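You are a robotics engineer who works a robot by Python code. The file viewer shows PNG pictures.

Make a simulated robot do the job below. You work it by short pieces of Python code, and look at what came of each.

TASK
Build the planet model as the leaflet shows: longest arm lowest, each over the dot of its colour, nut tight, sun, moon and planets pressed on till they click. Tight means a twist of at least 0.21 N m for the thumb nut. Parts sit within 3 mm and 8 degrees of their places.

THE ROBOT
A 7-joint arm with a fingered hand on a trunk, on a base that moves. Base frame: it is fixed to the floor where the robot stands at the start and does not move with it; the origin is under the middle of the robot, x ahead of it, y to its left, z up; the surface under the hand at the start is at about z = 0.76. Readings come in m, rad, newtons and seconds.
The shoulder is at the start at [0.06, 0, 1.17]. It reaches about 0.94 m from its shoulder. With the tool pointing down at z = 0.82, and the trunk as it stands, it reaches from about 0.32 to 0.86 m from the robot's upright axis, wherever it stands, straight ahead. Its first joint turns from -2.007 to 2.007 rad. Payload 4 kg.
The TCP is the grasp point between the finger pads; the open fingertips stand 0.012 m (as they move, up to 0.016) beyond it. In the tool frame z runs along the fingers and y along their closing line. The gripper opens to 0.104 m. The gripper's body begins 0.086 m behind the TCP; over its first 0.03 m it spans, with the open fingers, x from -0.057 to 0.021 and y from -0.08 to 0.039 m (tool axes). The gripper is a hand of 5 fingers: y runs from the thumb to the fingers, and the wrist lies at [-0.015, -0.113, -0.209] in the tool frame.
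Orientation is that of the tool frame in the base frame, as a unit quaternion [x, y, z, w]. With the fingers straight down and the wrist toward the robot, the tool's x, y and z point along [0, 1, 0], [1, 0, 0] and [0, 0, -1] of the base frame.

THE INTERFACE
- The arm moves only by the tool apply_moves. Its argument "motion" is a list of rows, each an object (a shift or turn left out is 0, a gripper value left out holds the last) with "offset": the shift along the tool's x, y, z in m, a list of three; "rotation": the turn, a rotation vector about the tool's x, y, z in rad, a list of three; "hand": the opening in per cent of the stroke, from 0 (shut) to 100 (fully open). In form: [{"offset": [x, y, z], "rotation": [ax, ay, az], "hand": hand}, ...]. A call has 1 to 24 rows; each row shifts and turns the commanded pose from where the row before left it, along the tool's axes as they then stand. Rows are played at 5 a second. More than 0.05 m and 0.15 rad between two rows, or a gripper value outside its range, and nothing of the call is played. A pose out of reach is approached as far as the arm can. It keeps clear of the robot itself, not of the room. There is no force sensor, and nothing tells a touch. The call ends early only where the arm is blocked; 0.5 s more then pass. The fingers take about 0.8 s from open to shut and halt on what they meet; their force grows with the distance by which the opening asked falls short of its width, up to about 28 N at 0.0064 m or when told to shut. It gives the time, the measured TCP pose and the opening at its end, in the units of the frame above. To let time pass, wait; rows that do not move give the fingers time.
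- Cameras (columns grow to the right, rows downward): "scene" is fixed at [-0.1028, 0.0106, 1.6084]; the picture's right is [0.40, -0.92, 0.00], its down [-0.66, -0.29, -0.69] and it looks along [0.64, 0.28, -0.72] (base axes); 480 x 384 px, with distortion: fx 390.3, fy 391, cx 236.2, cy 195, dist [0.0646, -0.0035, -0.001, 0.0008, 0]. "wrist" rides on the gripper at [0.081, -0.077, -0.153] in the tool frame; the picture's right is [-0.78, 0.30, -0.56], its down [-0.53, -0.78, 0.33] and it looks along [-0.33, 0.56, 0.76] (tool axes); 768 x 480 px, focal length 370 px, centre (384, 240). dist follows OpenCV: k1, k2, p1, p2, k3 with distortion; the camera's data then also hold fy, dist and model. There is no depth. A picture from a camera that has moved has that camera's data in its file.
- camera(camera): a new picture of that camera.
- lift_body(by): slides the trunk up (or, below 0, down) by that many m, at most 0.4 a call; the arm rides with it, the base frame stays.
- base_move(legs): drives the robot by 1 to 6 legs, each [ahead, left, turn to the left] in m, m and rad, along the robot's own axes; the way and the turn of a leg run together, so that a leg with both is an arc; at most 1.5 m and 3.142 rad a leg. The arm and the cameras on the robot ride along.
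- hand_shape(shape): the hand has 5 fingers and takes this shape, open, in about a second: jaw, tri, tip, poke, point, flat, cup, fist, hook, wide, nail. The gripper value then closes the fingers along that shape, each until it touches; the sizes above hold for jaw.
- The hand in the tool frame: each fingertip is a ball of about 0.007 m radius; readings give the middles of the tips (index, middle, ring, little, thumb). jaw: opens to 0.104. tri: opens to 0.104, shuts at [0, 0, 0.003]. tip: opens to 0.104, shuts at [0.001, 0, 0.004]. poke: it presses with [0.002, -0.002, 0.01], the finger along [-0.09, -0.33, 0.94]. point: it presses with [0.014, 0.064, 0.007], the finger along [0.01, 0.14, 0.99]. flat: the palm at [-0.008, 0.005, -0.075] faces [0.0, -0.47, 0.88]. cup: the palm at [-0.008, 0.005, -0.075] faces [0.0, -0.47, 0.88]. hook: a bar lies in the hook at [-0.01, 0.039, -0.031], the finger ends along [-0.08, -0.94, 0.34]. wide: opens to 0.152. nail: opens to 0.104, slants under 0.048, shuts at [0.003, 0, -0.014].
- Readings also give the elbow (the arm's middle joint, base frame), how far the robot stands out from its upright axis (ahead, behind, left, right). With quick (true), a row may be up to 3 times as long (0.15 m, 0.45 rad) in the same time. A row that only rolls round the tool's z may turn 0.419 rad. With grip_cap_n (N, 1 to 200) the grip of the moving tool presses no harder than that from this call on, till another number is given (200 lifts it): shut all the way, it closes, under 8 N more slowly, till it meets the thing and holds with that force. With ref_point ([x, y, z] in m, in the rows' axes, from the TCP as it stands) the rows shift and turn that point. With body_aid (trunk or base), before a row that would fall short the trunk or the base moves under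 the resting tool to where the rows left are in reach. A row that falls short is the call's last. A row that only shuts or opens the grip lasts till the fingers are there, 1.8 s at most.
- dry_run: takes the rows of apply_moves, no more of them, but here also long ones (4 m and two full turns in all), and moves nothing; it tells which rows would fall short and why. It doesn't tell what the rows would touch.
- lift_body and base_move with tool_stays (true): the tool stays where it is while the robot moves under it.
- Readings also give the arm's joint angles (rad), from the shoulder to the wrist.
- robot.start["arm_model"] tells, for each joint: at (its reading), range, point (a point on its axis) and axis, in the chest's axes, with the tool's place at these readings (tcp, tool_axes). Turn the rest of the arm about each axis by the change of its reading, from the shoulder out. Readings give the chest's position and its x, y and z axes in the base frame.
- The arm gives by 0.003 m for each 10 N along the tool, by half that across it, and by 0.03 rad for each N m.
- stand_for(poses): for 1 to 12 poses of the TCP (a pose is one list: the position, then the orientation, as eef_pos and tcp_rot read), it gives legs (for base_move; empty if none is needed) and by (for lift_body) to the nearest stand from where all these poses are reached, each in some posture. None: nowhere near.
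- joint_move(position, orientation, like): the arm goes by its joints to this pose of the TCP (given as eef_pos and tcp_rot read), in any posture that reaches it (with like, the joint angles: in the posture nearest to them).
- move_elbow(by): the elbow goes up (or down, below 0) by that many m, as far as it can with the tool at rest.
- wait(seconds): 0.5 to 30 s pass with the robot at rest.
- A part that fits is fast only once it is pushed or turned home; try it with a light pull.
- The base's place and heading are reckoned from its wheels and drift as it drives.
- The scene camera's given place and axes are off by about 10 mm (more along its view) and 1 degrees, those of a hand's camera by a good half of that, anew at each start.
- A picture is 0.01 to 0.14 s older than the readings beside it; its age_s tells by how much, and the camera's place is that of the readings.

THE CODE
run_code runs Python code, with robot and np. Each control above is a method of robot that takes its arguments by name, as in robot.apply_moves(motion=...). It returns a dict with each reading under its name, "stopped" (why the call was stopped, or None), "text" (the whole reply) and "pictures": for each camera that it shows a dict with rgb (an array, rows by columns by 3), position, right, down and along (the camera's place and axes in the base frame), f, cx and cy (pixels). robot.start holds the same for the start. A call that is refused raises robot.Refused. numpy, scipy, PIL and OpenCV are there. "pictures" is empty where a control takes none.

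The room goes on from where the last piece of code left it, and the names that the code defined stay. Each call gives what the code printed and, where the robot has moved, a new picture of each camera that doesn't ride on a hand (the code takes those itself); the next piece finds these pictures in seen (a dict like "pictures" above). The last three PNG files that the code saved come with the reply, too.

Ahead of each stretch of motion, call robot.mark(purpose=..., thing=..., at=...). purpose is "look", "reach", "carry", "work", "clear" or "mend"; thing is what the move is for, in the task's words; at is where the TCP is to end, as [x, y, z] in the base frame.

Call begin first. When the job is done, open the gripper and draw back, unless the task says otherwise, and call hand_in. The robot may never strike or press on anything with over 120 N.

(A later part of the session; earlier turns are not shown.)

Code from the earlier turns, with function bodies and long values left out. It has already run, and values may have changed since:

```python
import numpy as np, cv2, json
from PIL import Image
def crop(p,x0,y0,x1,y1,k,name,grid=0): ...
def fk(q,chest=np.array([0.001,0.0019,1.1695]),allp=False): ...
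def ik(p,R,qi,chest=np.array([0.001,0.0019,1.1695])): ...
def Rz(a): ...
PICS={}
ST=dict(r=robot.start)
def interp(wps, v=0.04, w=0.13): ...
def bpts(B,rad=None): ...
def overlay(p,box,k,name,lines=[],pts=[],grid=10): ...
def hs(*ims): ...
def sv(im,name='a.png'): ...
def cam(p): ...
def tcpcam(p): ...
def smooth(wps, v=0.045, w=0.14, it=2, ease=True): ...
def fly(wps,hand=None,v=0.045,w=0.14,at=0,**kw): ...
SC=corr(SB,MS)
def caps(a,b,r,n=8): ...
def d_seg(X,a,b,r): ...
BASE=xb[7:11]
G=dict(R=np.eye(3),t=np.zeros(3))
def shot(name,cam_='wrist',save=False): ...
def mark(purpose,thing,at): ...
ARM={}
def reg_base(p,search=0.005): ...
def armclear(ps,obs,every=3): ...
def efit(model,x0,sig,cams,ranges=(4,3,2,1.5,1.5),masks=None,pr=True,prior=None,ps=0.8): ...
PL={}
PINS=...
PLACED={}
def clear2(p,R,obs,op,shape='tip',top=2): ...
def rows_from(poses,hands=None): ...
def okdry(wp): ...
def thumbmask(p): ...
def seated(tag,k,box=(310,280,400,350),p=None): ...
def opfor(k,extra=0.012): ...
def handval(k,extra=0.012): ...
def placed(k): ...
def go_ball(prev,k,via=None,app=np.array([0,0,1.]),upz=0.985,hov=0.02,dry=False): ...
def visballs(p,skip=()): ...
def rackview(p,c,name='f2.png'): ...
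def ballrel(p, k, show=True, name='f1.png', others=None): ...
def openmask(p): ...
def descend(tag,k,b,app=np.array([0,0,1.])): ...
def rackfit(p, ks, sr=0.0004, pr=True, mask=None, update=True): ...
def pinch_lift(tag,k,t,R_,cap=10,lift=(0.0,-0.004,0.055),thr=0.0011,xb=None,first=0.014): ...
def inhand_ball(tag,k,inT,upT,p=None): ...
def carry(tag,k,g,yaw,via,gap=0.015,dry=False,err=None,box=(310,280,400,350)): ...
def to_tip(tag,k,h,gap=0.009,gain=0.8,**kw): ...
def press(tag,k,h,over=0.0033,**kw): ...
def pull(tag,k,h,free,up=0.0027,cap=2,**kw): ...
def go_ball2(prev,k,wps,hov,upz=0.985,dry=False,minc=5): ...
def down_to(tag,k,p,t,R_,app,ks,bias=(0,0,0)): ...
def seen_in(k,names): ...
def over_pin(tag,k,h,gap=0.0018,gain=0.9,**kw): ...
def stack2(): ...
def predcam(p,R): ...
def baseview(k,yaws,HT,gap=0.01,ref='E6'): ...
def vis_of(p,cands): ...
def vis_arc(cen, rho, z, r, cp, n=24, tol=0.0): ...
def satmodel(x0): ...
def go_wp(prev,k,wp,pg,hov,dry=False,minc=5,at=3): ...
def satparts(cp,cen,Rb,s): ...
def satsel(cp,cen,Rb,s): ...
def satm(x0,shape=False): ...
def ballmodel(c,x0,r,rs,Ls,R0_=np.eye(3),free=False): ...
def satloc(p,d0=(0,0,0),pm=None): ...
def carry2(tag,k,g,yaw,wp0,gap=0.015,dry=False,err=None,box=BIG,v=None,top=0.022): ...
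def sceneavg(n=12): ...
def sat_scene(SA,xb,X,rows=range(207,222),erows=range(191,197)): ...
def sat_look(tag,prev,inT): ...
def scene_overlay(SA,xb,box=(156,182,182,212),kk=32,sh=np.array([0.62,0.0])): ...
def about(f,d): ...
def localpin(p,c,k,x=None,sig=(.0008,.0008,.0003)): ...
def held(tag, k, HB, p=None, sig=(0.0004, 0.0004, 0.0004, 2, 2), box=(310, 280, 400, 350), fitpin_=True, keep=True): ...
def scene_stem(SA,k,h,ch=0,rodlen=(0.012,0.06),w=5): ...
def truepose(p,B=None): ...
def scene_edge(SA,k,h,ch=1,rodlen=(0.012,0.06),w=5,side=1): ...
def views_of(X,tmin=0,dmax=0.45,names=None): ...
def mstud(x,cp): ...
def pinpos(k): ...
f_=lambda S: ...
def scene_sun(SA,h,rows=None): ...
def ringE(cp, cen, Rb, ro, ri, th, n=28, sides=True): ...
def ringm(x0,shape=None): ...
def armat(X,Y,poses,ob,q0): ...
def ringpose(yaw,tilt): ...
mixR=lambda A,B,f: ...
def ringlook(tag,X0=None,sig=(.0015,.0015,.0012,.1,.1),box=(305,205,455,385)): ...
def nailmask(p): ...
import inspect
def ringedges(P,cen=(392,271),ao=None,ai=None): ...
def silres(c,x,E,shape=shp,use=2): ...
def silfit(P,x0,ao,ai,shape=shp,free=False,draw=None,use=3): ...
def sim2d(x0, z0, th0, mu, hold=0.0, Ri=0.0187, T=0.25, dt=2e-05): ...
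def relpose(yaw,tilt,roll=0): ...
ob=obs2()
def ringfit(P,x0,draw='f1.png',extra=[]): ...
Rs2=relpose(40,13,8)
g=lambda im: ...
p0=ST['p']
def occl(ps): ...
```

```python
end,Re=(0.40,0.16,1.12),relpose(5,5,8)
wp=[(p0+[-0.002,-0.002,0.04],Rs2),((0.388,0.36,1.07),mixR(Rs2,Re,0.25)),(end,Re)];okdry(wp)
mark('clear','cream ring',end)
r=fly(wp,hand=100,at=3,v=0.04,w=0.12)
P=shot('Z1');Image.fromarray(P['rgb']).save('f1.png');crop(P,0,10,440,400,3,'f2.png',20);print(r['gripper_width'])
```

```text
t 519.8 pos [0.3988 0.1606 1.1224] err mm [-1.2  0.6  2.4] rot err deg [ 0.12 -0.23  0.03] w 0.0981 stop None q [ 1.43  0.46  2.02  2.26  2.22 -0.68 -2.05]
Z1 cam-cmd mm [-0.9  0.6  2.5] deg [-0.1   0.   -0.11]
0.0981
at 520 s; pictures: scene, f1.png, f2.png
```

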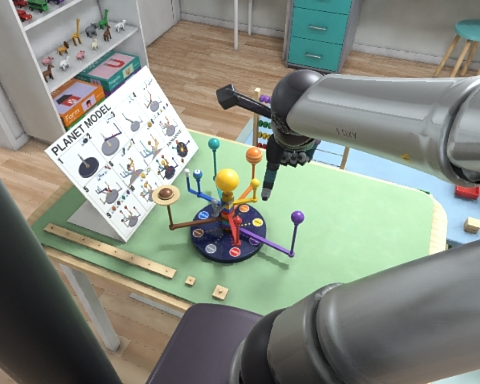

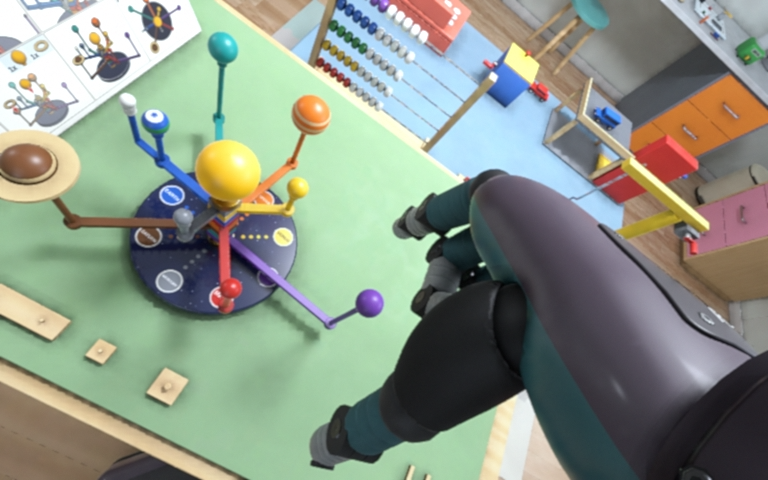

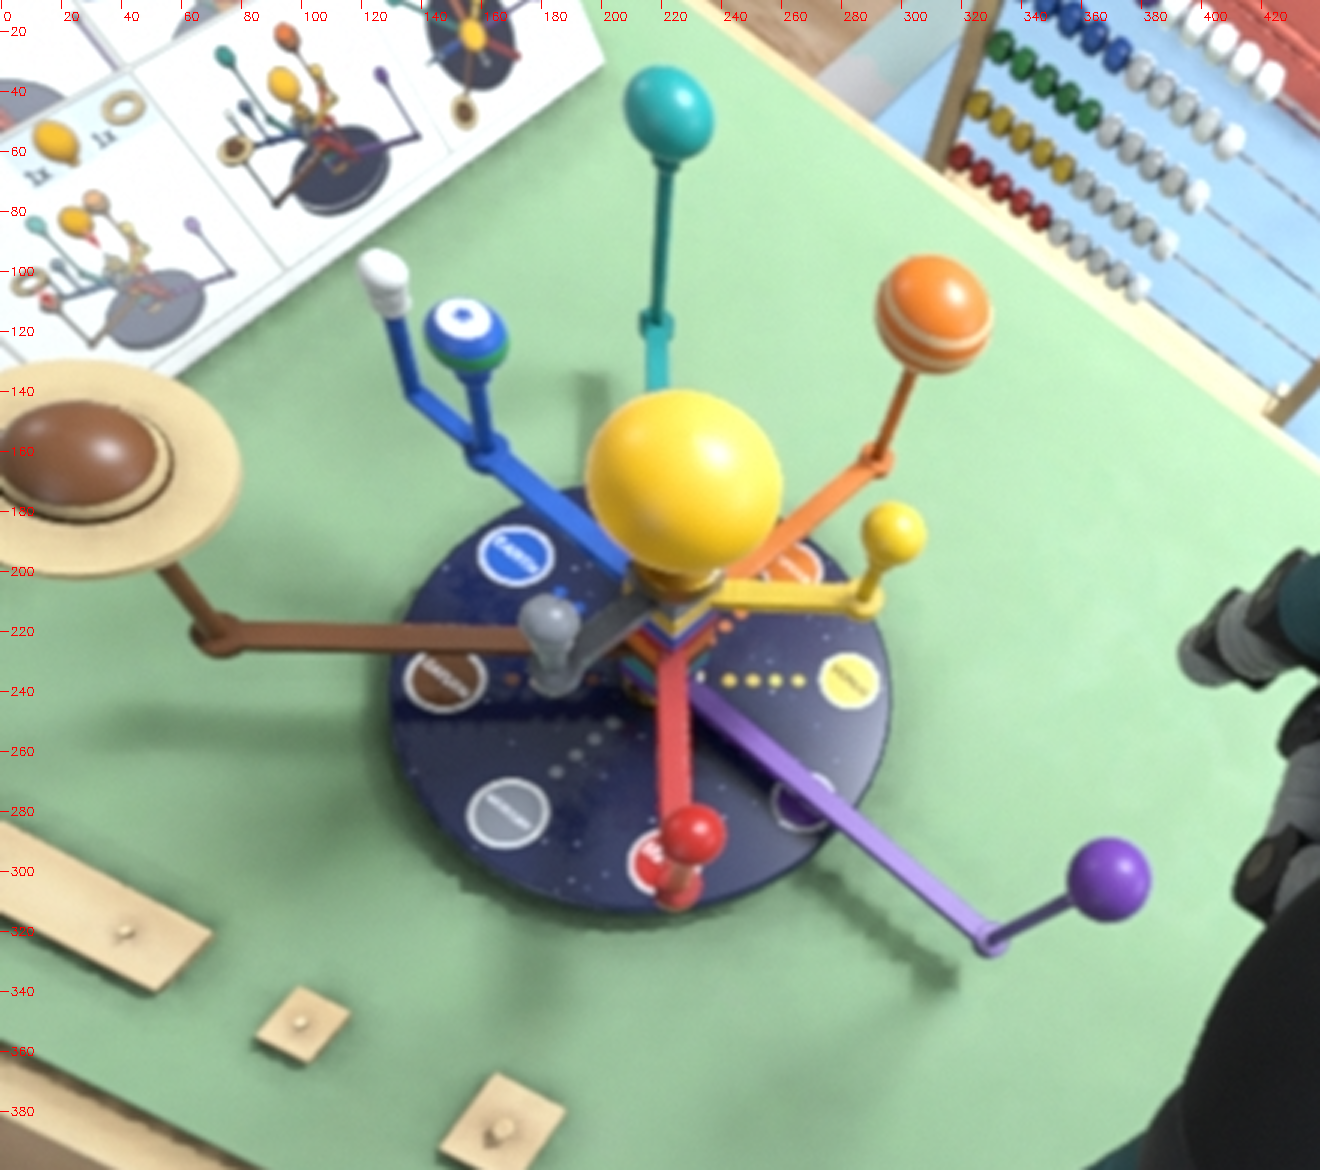

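```python
P=PICS['Z1'];x_=reg_base(P,search=0.004);c=cam(P)
print({k:ARM[k]['x'].round(4) if 'x' in ARM[k] else None for k in ARM}); print(PINS)
L=[]
def circ(X,r):
    d=X-c['position'];D=np.linalg.norm(d);d/=D;u=np.cross(d,[0,0,1]);u/=np.linalg.norm(u);v=np.cross(d,u);t=np.linspace(0,2*np.pi,40)
    return X-d*r*r/D+r*np.sqrt(1-(r/D)**2)*(np.cos(t)[:,None]*u+np.sin(t)[:,None]*v)
for k,X in PLACED.items(): L.append(circ(np.array(X),PL[k][3]))
sv(overlay(c,(0,20,400,340),4,None,L,pts=list(bpts(BASE)),grid=20),'f1.png')
B3=bpts(BASE);big=[X for X in B3 if np.linalg.norm(X[:2]-BASE[:2])>0.066]
az=lambda X:np.degrees(np.arctan2(X[1]-BASE[1],X[0]-BASE[0]))
dots=np.array(sorted(az(X) for X in big));print(dots.round(1))
for k,X in PLACED.items():
    if k=='sun': continue
    d=(az(X)-dots+180)%360-180;print(k,'off its dot by',d[np.argmin(np.abs(d))].round(1),'radius',round(np.linalg.norm(np.array(X[:2])-BASE[:2])*1e3))
s=robot.camera(camera='scene')['pictures']['scene'];crop(s,140,125,320,275,7,'f2.png',10)
```

```text
reg n 12 [-0.0004 -0.001   0.1403 -0.0006] rms 0.16768841811287458
{'grey': array([  0.5008,   0.3003,   0.8902, 170.67  ,   0.    ,   0.    ]), 'red': array([   0.5008,    0.3003,    0.852 , -144.33  ,    0.    ,    0.    ]), 'teal': array([ 0.5008,  0.3003,  0.8138, 35.67  ,  0.    ,  0.    ]), 'orange': array([ 0.5008,  0.3003,  0.8392, -9.33  ,  0.    ,  0.    ]), 'brown': array([  0.5008,   0.3003,   0.8265, 125.67  ,   0.    ,   0.    ]), 'yellow': array([  0.5008,   0.3003,   0.8775, -54.33  ,   0.    ,   0.    ]), 'blue': array([ 0.5008,  0.3003,  0.8648, 80.67  ,  0.    ,  0.    ]), 'purple': array([  0.5008,   0.3003,   0.801 , -99.33  ,   0.    ,   0.    ])}
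{'Mercury': ('grey', 0.052), 'Venus': ('yellow', 0.069), 'Earth': ('blue', 0.0868), 'moon': ('blue', 0.118), 'Mars': ('red', 0.1044), 'Jupiter': ('orange', 0.1246), 'Saturn': ('brown', 0.1446), 'Uranus': ('teal', 0.165), 'Neptune': ('purple', 0.182)}
[-144.3  -99.3  -54.3   -9.3   35.7   80.7  125.7  170.7]
moon off its dot by 0.1 radius 121
Mercury off its dot by -3.2 radius 52
Venus off its dot by -1.1 radius 69
Earth off its dot by 0.1 radius 87
Mars off its dot by -0.2 radius 105
Jupiter off its dot by 0.2 radius 125
Saturn off its dot by -0.4 radius 145
Uranus off its dot by 0.6 radius 165
Neptune off its dot by -0.2 radius 184
at 522 s; pictures: f1.png, f2.png
```

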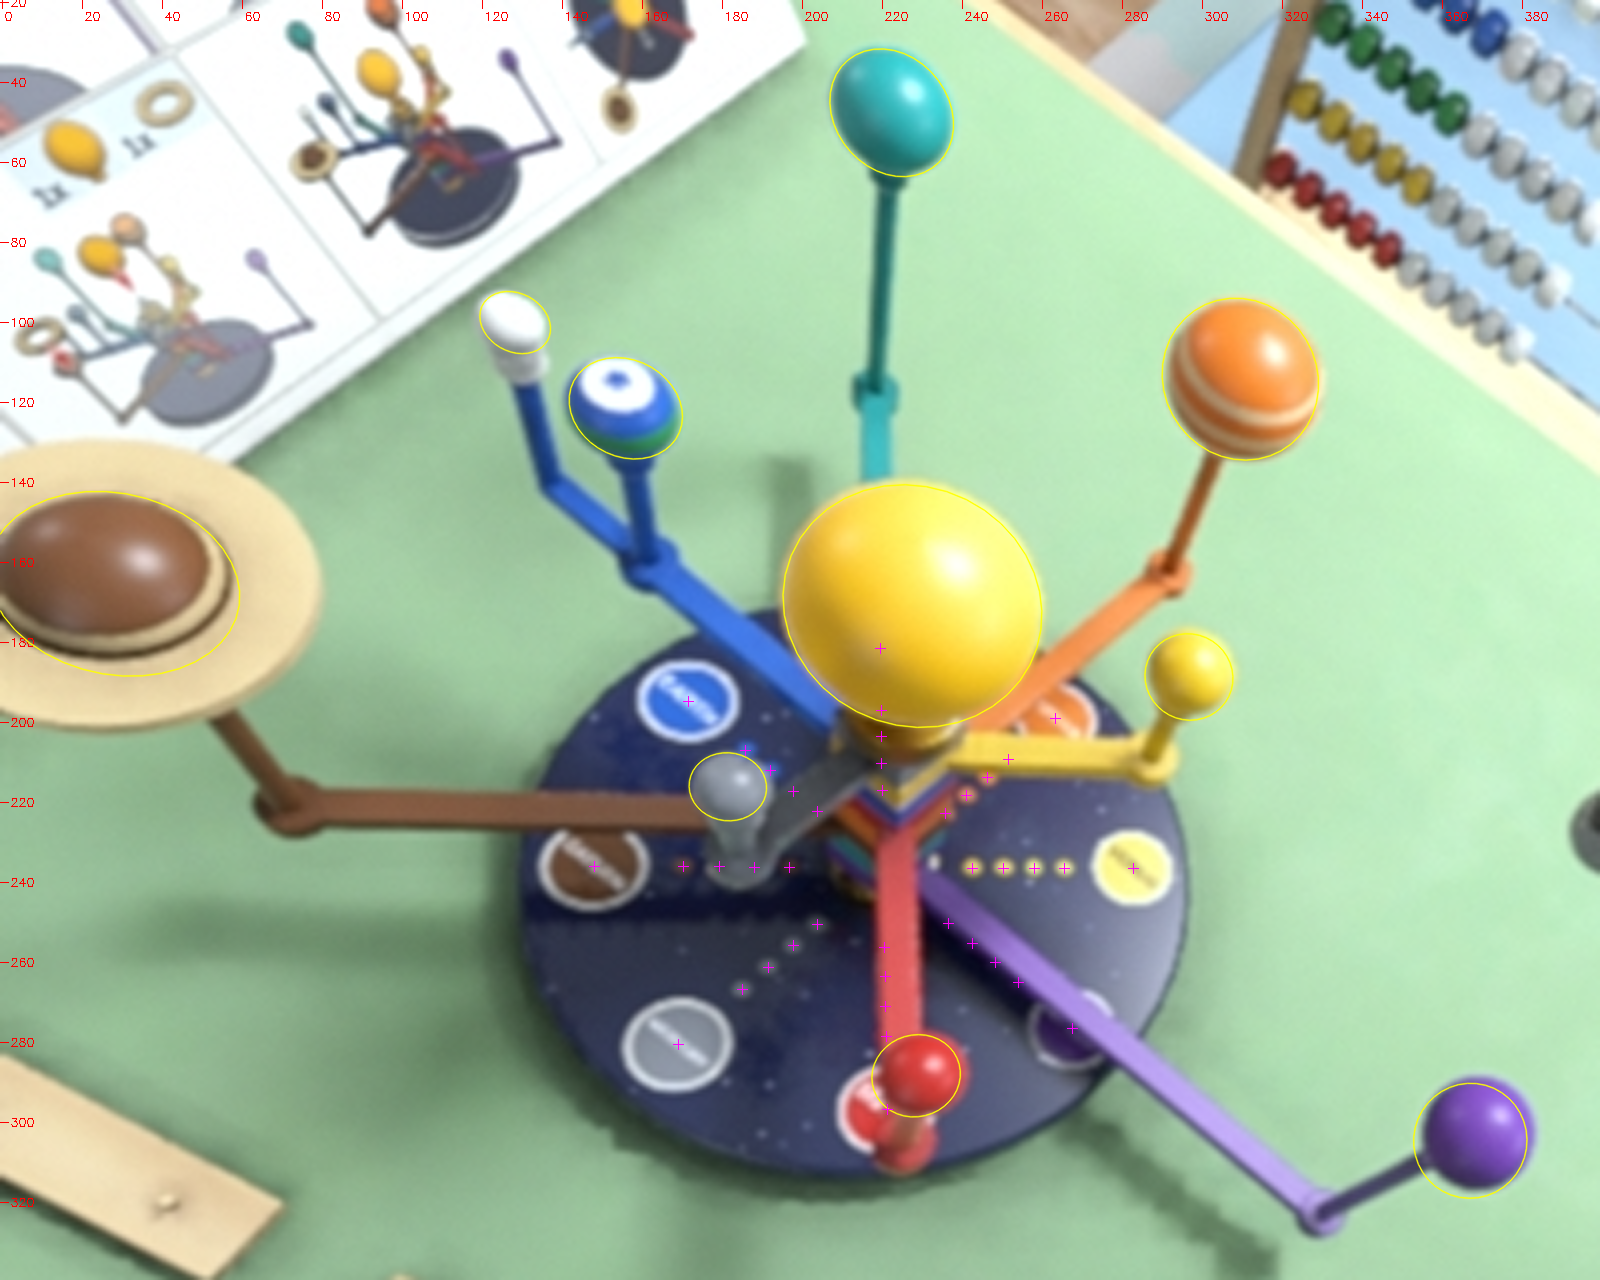

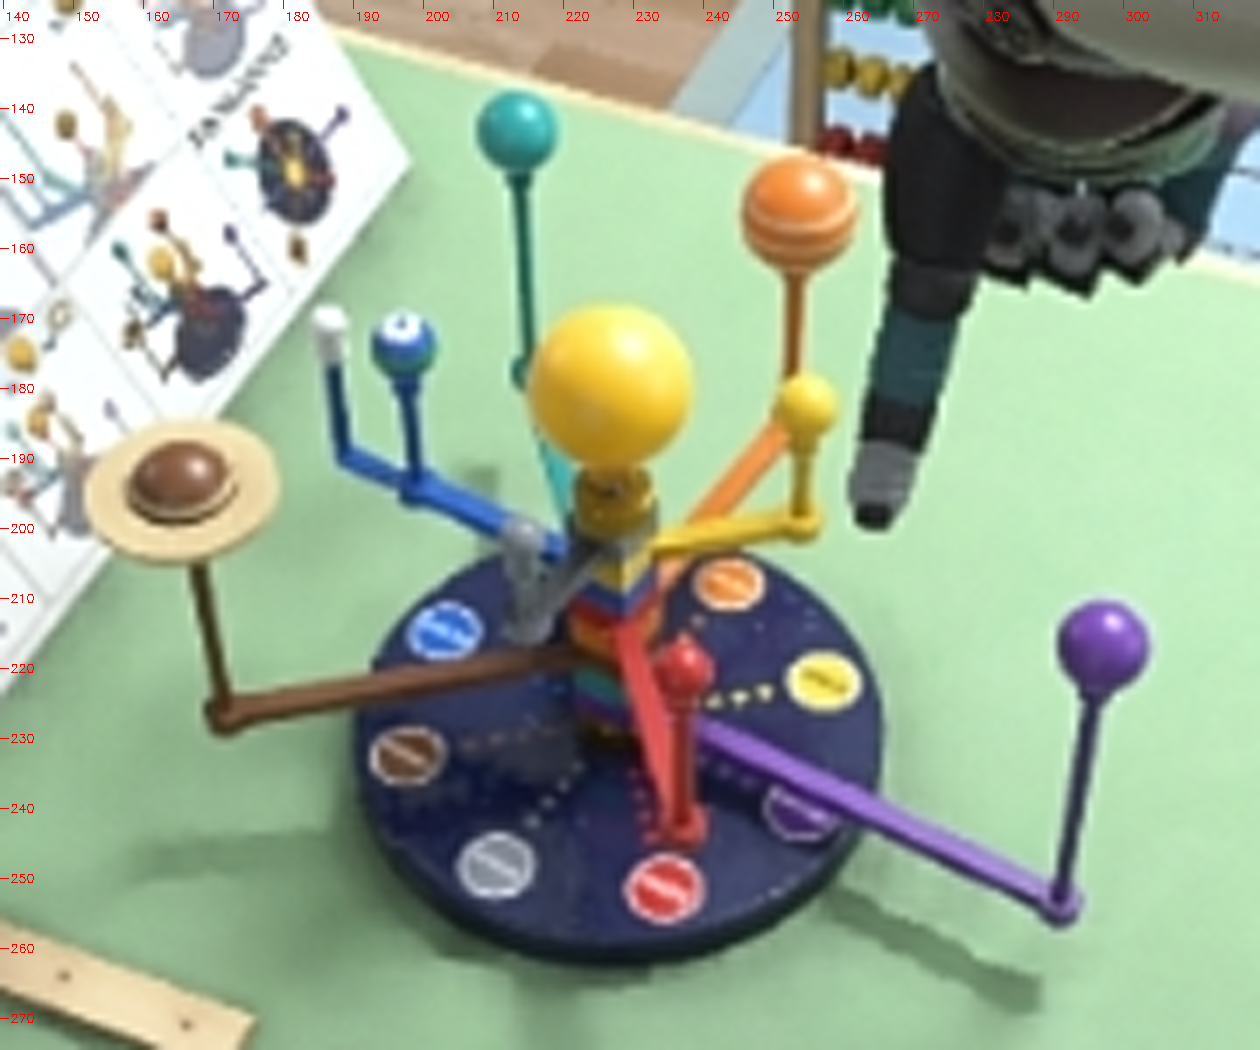

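```python
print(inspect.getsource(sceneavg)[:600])
S_=sceneavg(6)
S_=S_ if isinstance(S_,dict) else dict(SC,rgb=S_)
for k in ('Neptune','Mars','Uranus','Jupiter','Venus','Earth','Mercury','moon','sun'):
    rr=PL[k][3]
    def bm(x,cp):
        d=x-cp;D=np.linalg.norm(d);d=d/D;u=np.cross(d,[0,0,1]);u/=np.linalg.norm(u);v=np.cross(u,d);t=np.radians(np.linspace(-45,225,19))
        Q=x-d*rr*rr/D+rr*np.sqrt(1-(rr/D)**2)*(np.cos(t)[:,None]*u+np.sin(t)[:,None]*v);return [Q[i:i+2] for i in range(18)]
    x=efit(bm,np.array(PLACED[k]),(.003,.003,.003),[c,S_],ranges=(3,2,1.5),pr=False)
    print(k,((x-PLACED[k])*1e3).round(1),'dir off dot',((az(x)-dots+180)%360-180)[np.argmin(np.abs((az(x)-dots+180)%360-180))].round(1))
sv(hs(crop(S_,280,203,312,238,18,None),crop(S_,222,208,254,243,18,None),crop(S_,198,190,230,225,18,None)),'f1.png')
```

```text
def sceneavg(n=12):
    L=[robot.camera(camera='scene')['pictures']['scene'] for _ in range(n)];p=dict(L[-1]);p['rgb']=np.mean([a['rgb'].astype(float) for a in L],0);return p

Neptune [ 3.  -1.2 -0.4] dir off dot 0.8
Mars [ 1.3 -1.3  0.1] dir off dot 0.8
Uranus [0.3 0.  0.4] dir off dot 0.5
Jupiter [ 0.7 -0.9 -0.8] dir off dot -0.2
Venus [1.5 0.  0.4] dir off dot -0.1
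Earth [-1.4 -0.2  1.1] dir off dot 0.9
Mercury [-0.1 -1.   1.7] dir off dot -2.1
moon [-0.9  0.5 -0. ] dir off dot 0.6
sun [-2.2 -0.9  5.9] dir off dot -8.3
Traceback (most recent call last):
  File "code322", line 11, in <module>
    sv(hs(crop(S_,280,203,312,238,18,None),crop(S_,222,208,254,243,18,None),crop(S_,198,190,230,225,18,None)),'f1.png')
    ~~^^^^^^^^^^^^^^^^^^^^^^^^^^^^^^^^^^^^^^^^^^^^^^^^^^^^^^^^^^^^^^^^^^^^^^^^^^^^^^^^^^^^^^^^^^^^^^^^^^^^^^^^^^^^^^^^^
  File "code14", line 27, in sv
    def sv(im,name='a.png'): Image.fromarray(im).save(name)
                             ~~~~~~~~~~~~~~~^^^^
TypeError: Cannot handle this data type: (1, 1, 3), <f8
at 525 s; pictures: none, as the robot has not moved
```

```python
S_=sceneavg(6);S_['rgb']=S_['rgb'].round().astype(np.uint8);S_.update({k:SC[k] for k in ('position','right','down','along')})
L=[]
for k in ('Neptune','Mars','Uranus','Jupiter','Venus','Earth','Mercury','moon','sun'):
    rr=PL[k][3]
    def bm(x,cp):
        d=x-cp;D=np.linalg.norm(d);d=d/D;u=np.cross(d,[0,0,1]);u/=np.linalg.norm(u);v=np.cross(u,d);t=np.radians(np.linspace(-45,225,19))
        Q=x-d*rr*rr/D+rr*np.sqrt(1-(rr/D)**2)*(np.cos(t)[:,None]*u+np.sin(t)[:,None]*v);return [Q[i:i+2] for i in range(18)]
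    x=efit(bm,np.array(PLACED[k]),(.003,.003,.003),[c,S_],ranges=(2,1.5,1.2),pr=False);L+=bm(np.array(PLACED[k]),S_['position'])
    print(k,((x-PLACED[k])*1e3).round(1),'dir off dot',((az(x)-dots+180)%360-180)[np.argmin(np.abs((az(x)-dots+180)%360-180))].round(1))
sv(overlay(S_,(145,130,315,270),8,None,L,pts=big),'f1.png')
```

```text
Neptune [ 2.  -0.5  1.6] dir off dot 0.4
Mars [ 1.1 -1.3  0.5] dir off dot 0.7
Uranus [ 1.1  1.  -1.1] dir off dot 0.6
Jupiter [ 0.5 -0.7 -0.6] dir off dot -0.1
Venus [1.5 0.3 0.2] dir off dot 0.0
Earth [-0.6  0.8 -0.5] dir off dot 0.5
Mercury [ 0.3 -0.4  0. ] dir off dot -2.9
moon [-0.2  1.5 -1.5] dir off dot 0.3
sun [ 1.9  0.5 -0.7] dir off dot 17.6
at 528 s; pictures: f1.png
```

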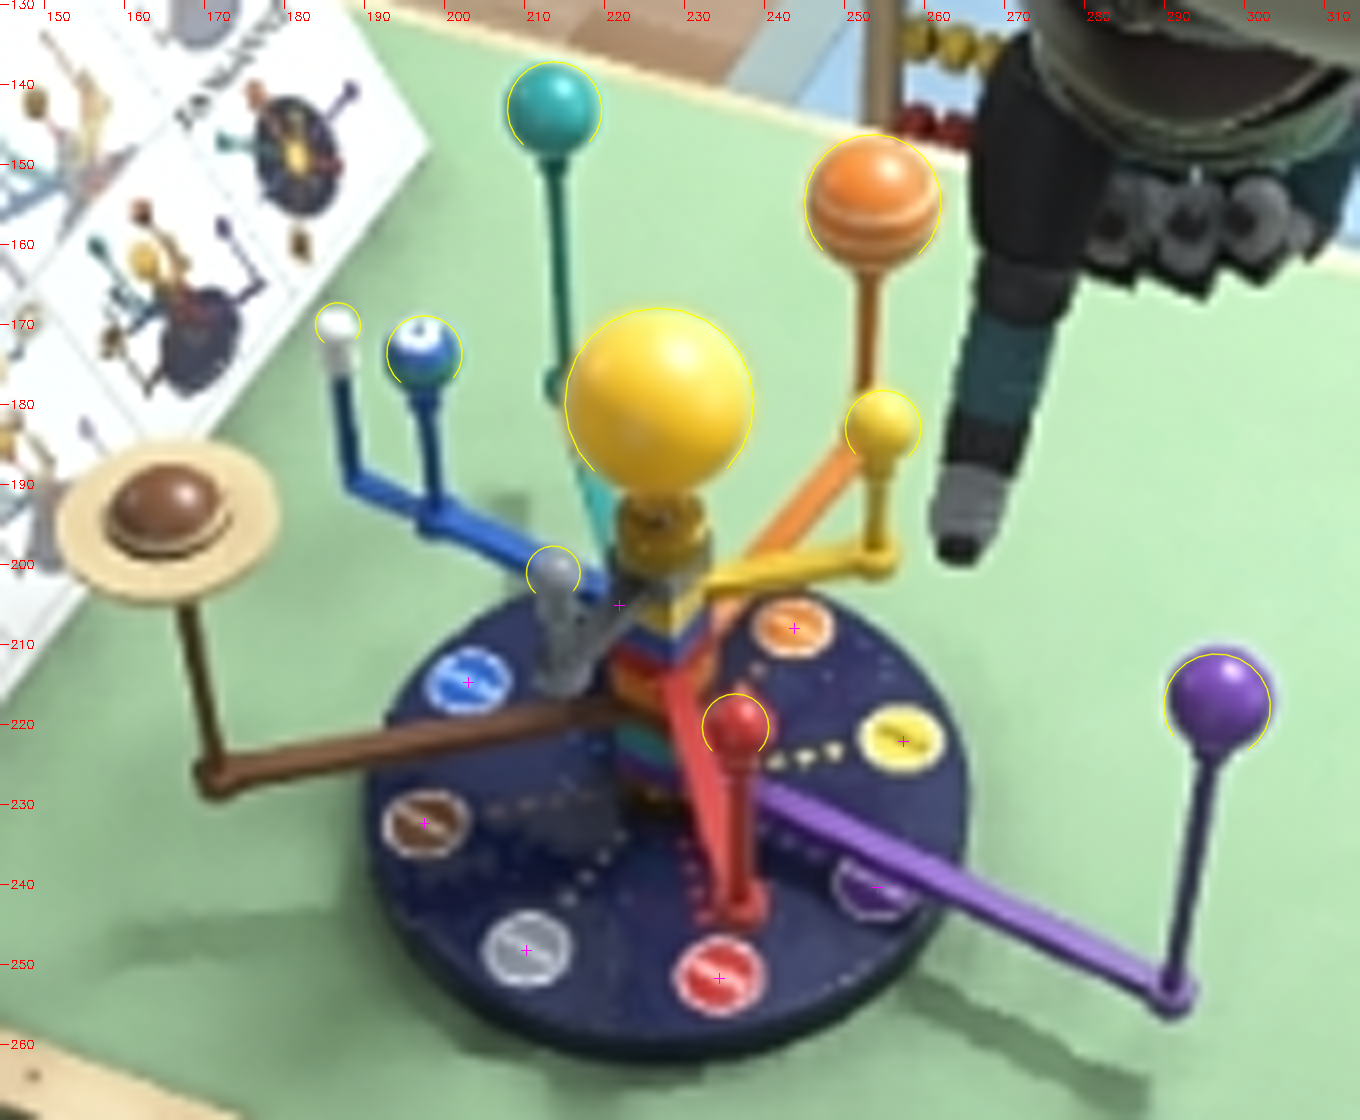

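```python
print({k:np.round(PL[k],4).tolist() for k in ('Neptune','Uranus')},PLACED['Neptune'],pinpos('Neptune'),PLACED['Uranus'],pinpos('Uranus'))
pp=pinpos('Neptune');zb=ARM['purple']['x'][2]
def nm(x,cp):
    rr=PL['Neptune'][3];X=np.array([x[0],x[1],x[2]]);d=X-cp;D=np.linalg.norm(d);d=d/D;u=np.cross(d,[0,0,1]);u/=np.linalg.norm(u);v=np.cross(u,d);t=np.radians(np.linspace(-50,230,19))
    Q=X-d*rr*rr/D+rr*np.sqrt(1-(rr/D)**2)*(np.cos(t)[:,None]*u+np.sin(t)[:,None]*v);E=[Q[i:i+2] for i in range(18)]
    for s in (1,-1): E.append(np.array([[x[0],x[1],zb+0.02],[x[0],x[1],0.885]])+s*u*x[3])
    return E
x=efit(nm,np.r_[PLACED['Neptune'],0.003],(.003,.003,.003,.001),[c,S_],ranges=(2.5,2,1.5,1.2));print((x*1e3).round(1))
sv(hs(overlay(c,(315,280,395,340),10,None,nm(x,c['position'])),overlay(S_,(275,203,315,263),10,None,nm(x,S_['position'])),crop(S_,275,203,315,263,10,None)),'f1.png')
print([k for k in PICS][-60:])
```

```text
{'Neptune': [0.3227, 0.488, 0.8009, 0.0145], 'Uranus': [0.3227, 0.738, 0.8018, 0.0157]} [0.4703 0.1186 0.9423] [0.4703 0.1186 0.9196] [0.634  0.3979 0.9434] [0.634  0.3979 0.9195]
fit [0.4721 0.1181 0.9441 0.0028] sd [0.0002 0.0001 0.0005 0.0001] med 0.08 62
[472.1 118.1 944.1   2.8]
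['R6', 'R7', 'R8', 'U0', 'U1', 'U2', 'U4', 'U5', 'U6', 'U7', 'U8', 'S2', 'S2b', 'S4', 'S5', 'S6', 'S7', 'S8', 'S9', 'S10', 'S11', 'S12', 'S13', 'S14', 'W0', 'W1', 'W2', 'W4', 'W5', 'W6', 'W7', 'W8', 'X0', 'X1', 'X2', 'X4', 'X5', 'X6', 'X7', 'X8', 'O0', 'O1', 'O2', 'O4', 'O5', 'O6', 'O7', 'O8', 'O9', 'Y0', 'Y1', 'Y2', 'Y3', 'Y4', 'Y5', 'Y6', 'Y7', 'Y8', 'Y9', 'Z1']
at 528 s; pictures: f1.png
```

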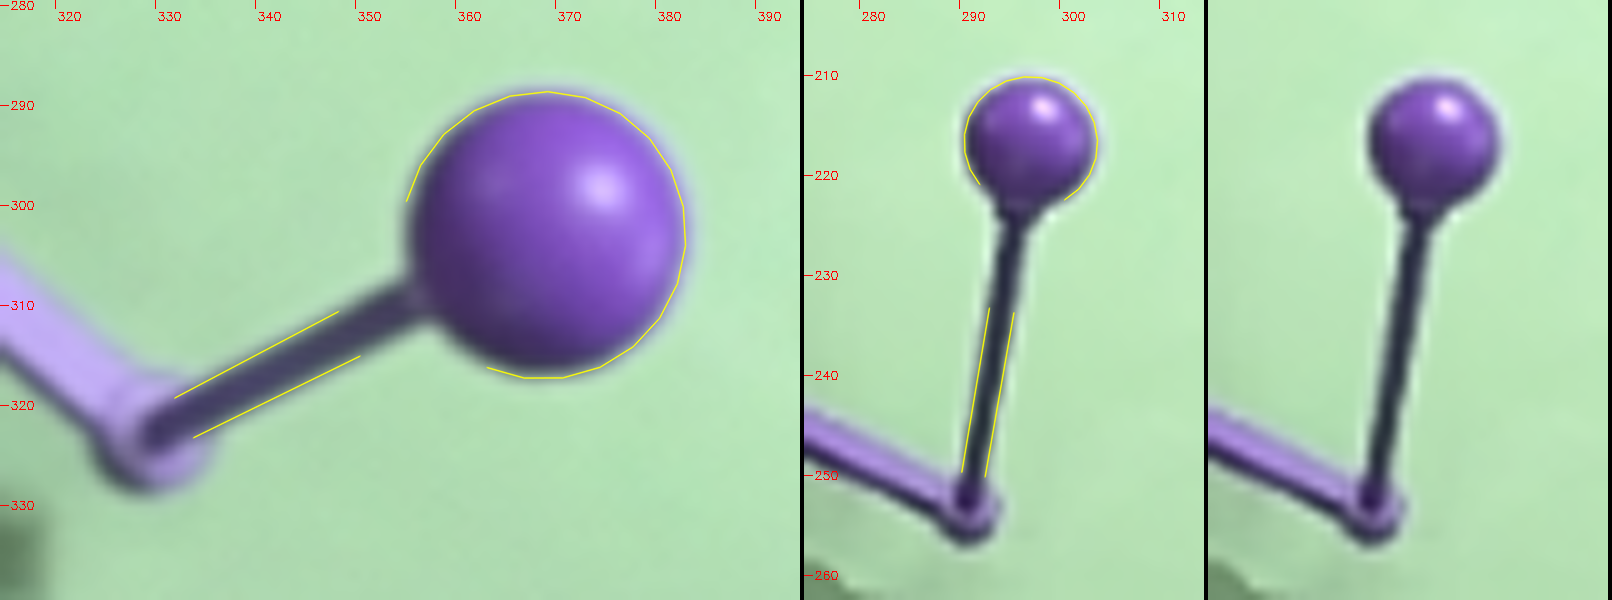

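```python
for k in ['W4','W5','W6','W7','W8','X4','X5','X6','X7','X8']: print(k,PICS[k]['cp'].round(4),tcpcam(PICS[k])[0].round(4),PICS[k]['r']['gripper_width'],PICS[k]['r']['time'])
g=lambda im:(255*(im/255.)**0.7).astype(np.uint8)
sv(np.vstack([hs(*[g(crop(PICS[k],300,230,420,360,4,None,10)) for k in ks]) for ks in (('X4','X5','X6'),('X7','X8','X8'))]),'f1.png')
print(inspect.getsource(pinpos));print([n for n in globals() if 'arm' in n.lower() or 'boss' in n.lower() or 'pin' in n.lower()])
```

```text
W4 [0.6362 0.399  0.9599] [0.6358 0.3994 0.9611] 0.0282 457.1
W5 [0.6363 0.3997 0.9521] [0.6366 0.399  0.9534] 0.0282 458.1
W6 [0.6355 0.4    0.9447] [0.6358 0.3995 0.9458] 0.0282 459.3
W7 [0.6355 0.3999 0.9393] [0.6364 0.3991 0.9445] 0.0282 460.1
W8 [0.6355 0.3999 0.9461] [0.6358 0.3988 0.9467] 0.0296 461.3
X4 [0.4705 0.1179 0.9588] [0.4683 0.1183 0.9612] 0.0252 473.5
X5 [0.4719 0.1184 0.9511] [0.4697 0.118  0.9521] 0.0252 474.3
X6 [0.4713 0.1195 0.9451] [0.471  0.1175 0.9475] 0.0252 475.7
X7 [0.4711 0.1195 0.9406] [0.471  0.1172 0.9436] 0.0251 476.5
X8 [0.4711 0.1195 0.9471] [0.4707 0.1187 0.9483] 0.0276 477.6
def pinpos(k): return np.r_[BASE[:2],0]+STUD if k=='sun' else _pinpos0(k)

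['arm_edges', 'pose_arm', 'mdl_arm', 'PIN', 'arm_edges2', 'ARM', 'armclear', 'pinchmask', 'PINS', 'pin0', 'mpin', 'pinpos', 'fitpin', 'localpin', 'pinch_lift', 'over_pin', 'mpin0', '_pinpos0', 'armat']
at 528 s; pictures: f1.png
```

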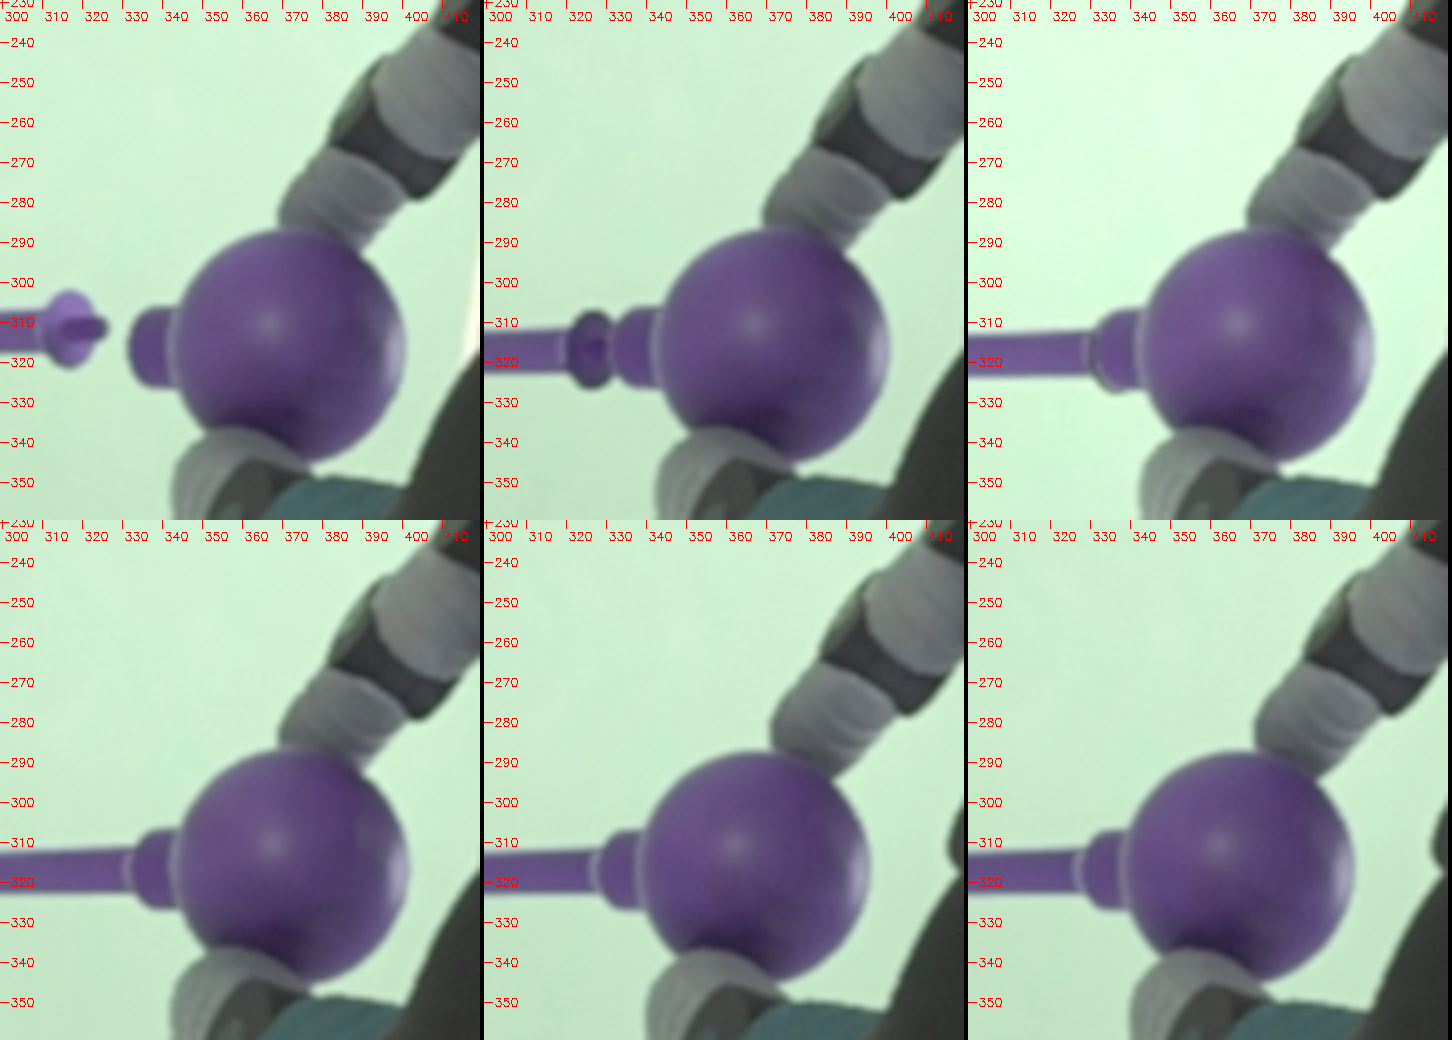

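Request:
hand_in()

```text
Handed in.
```

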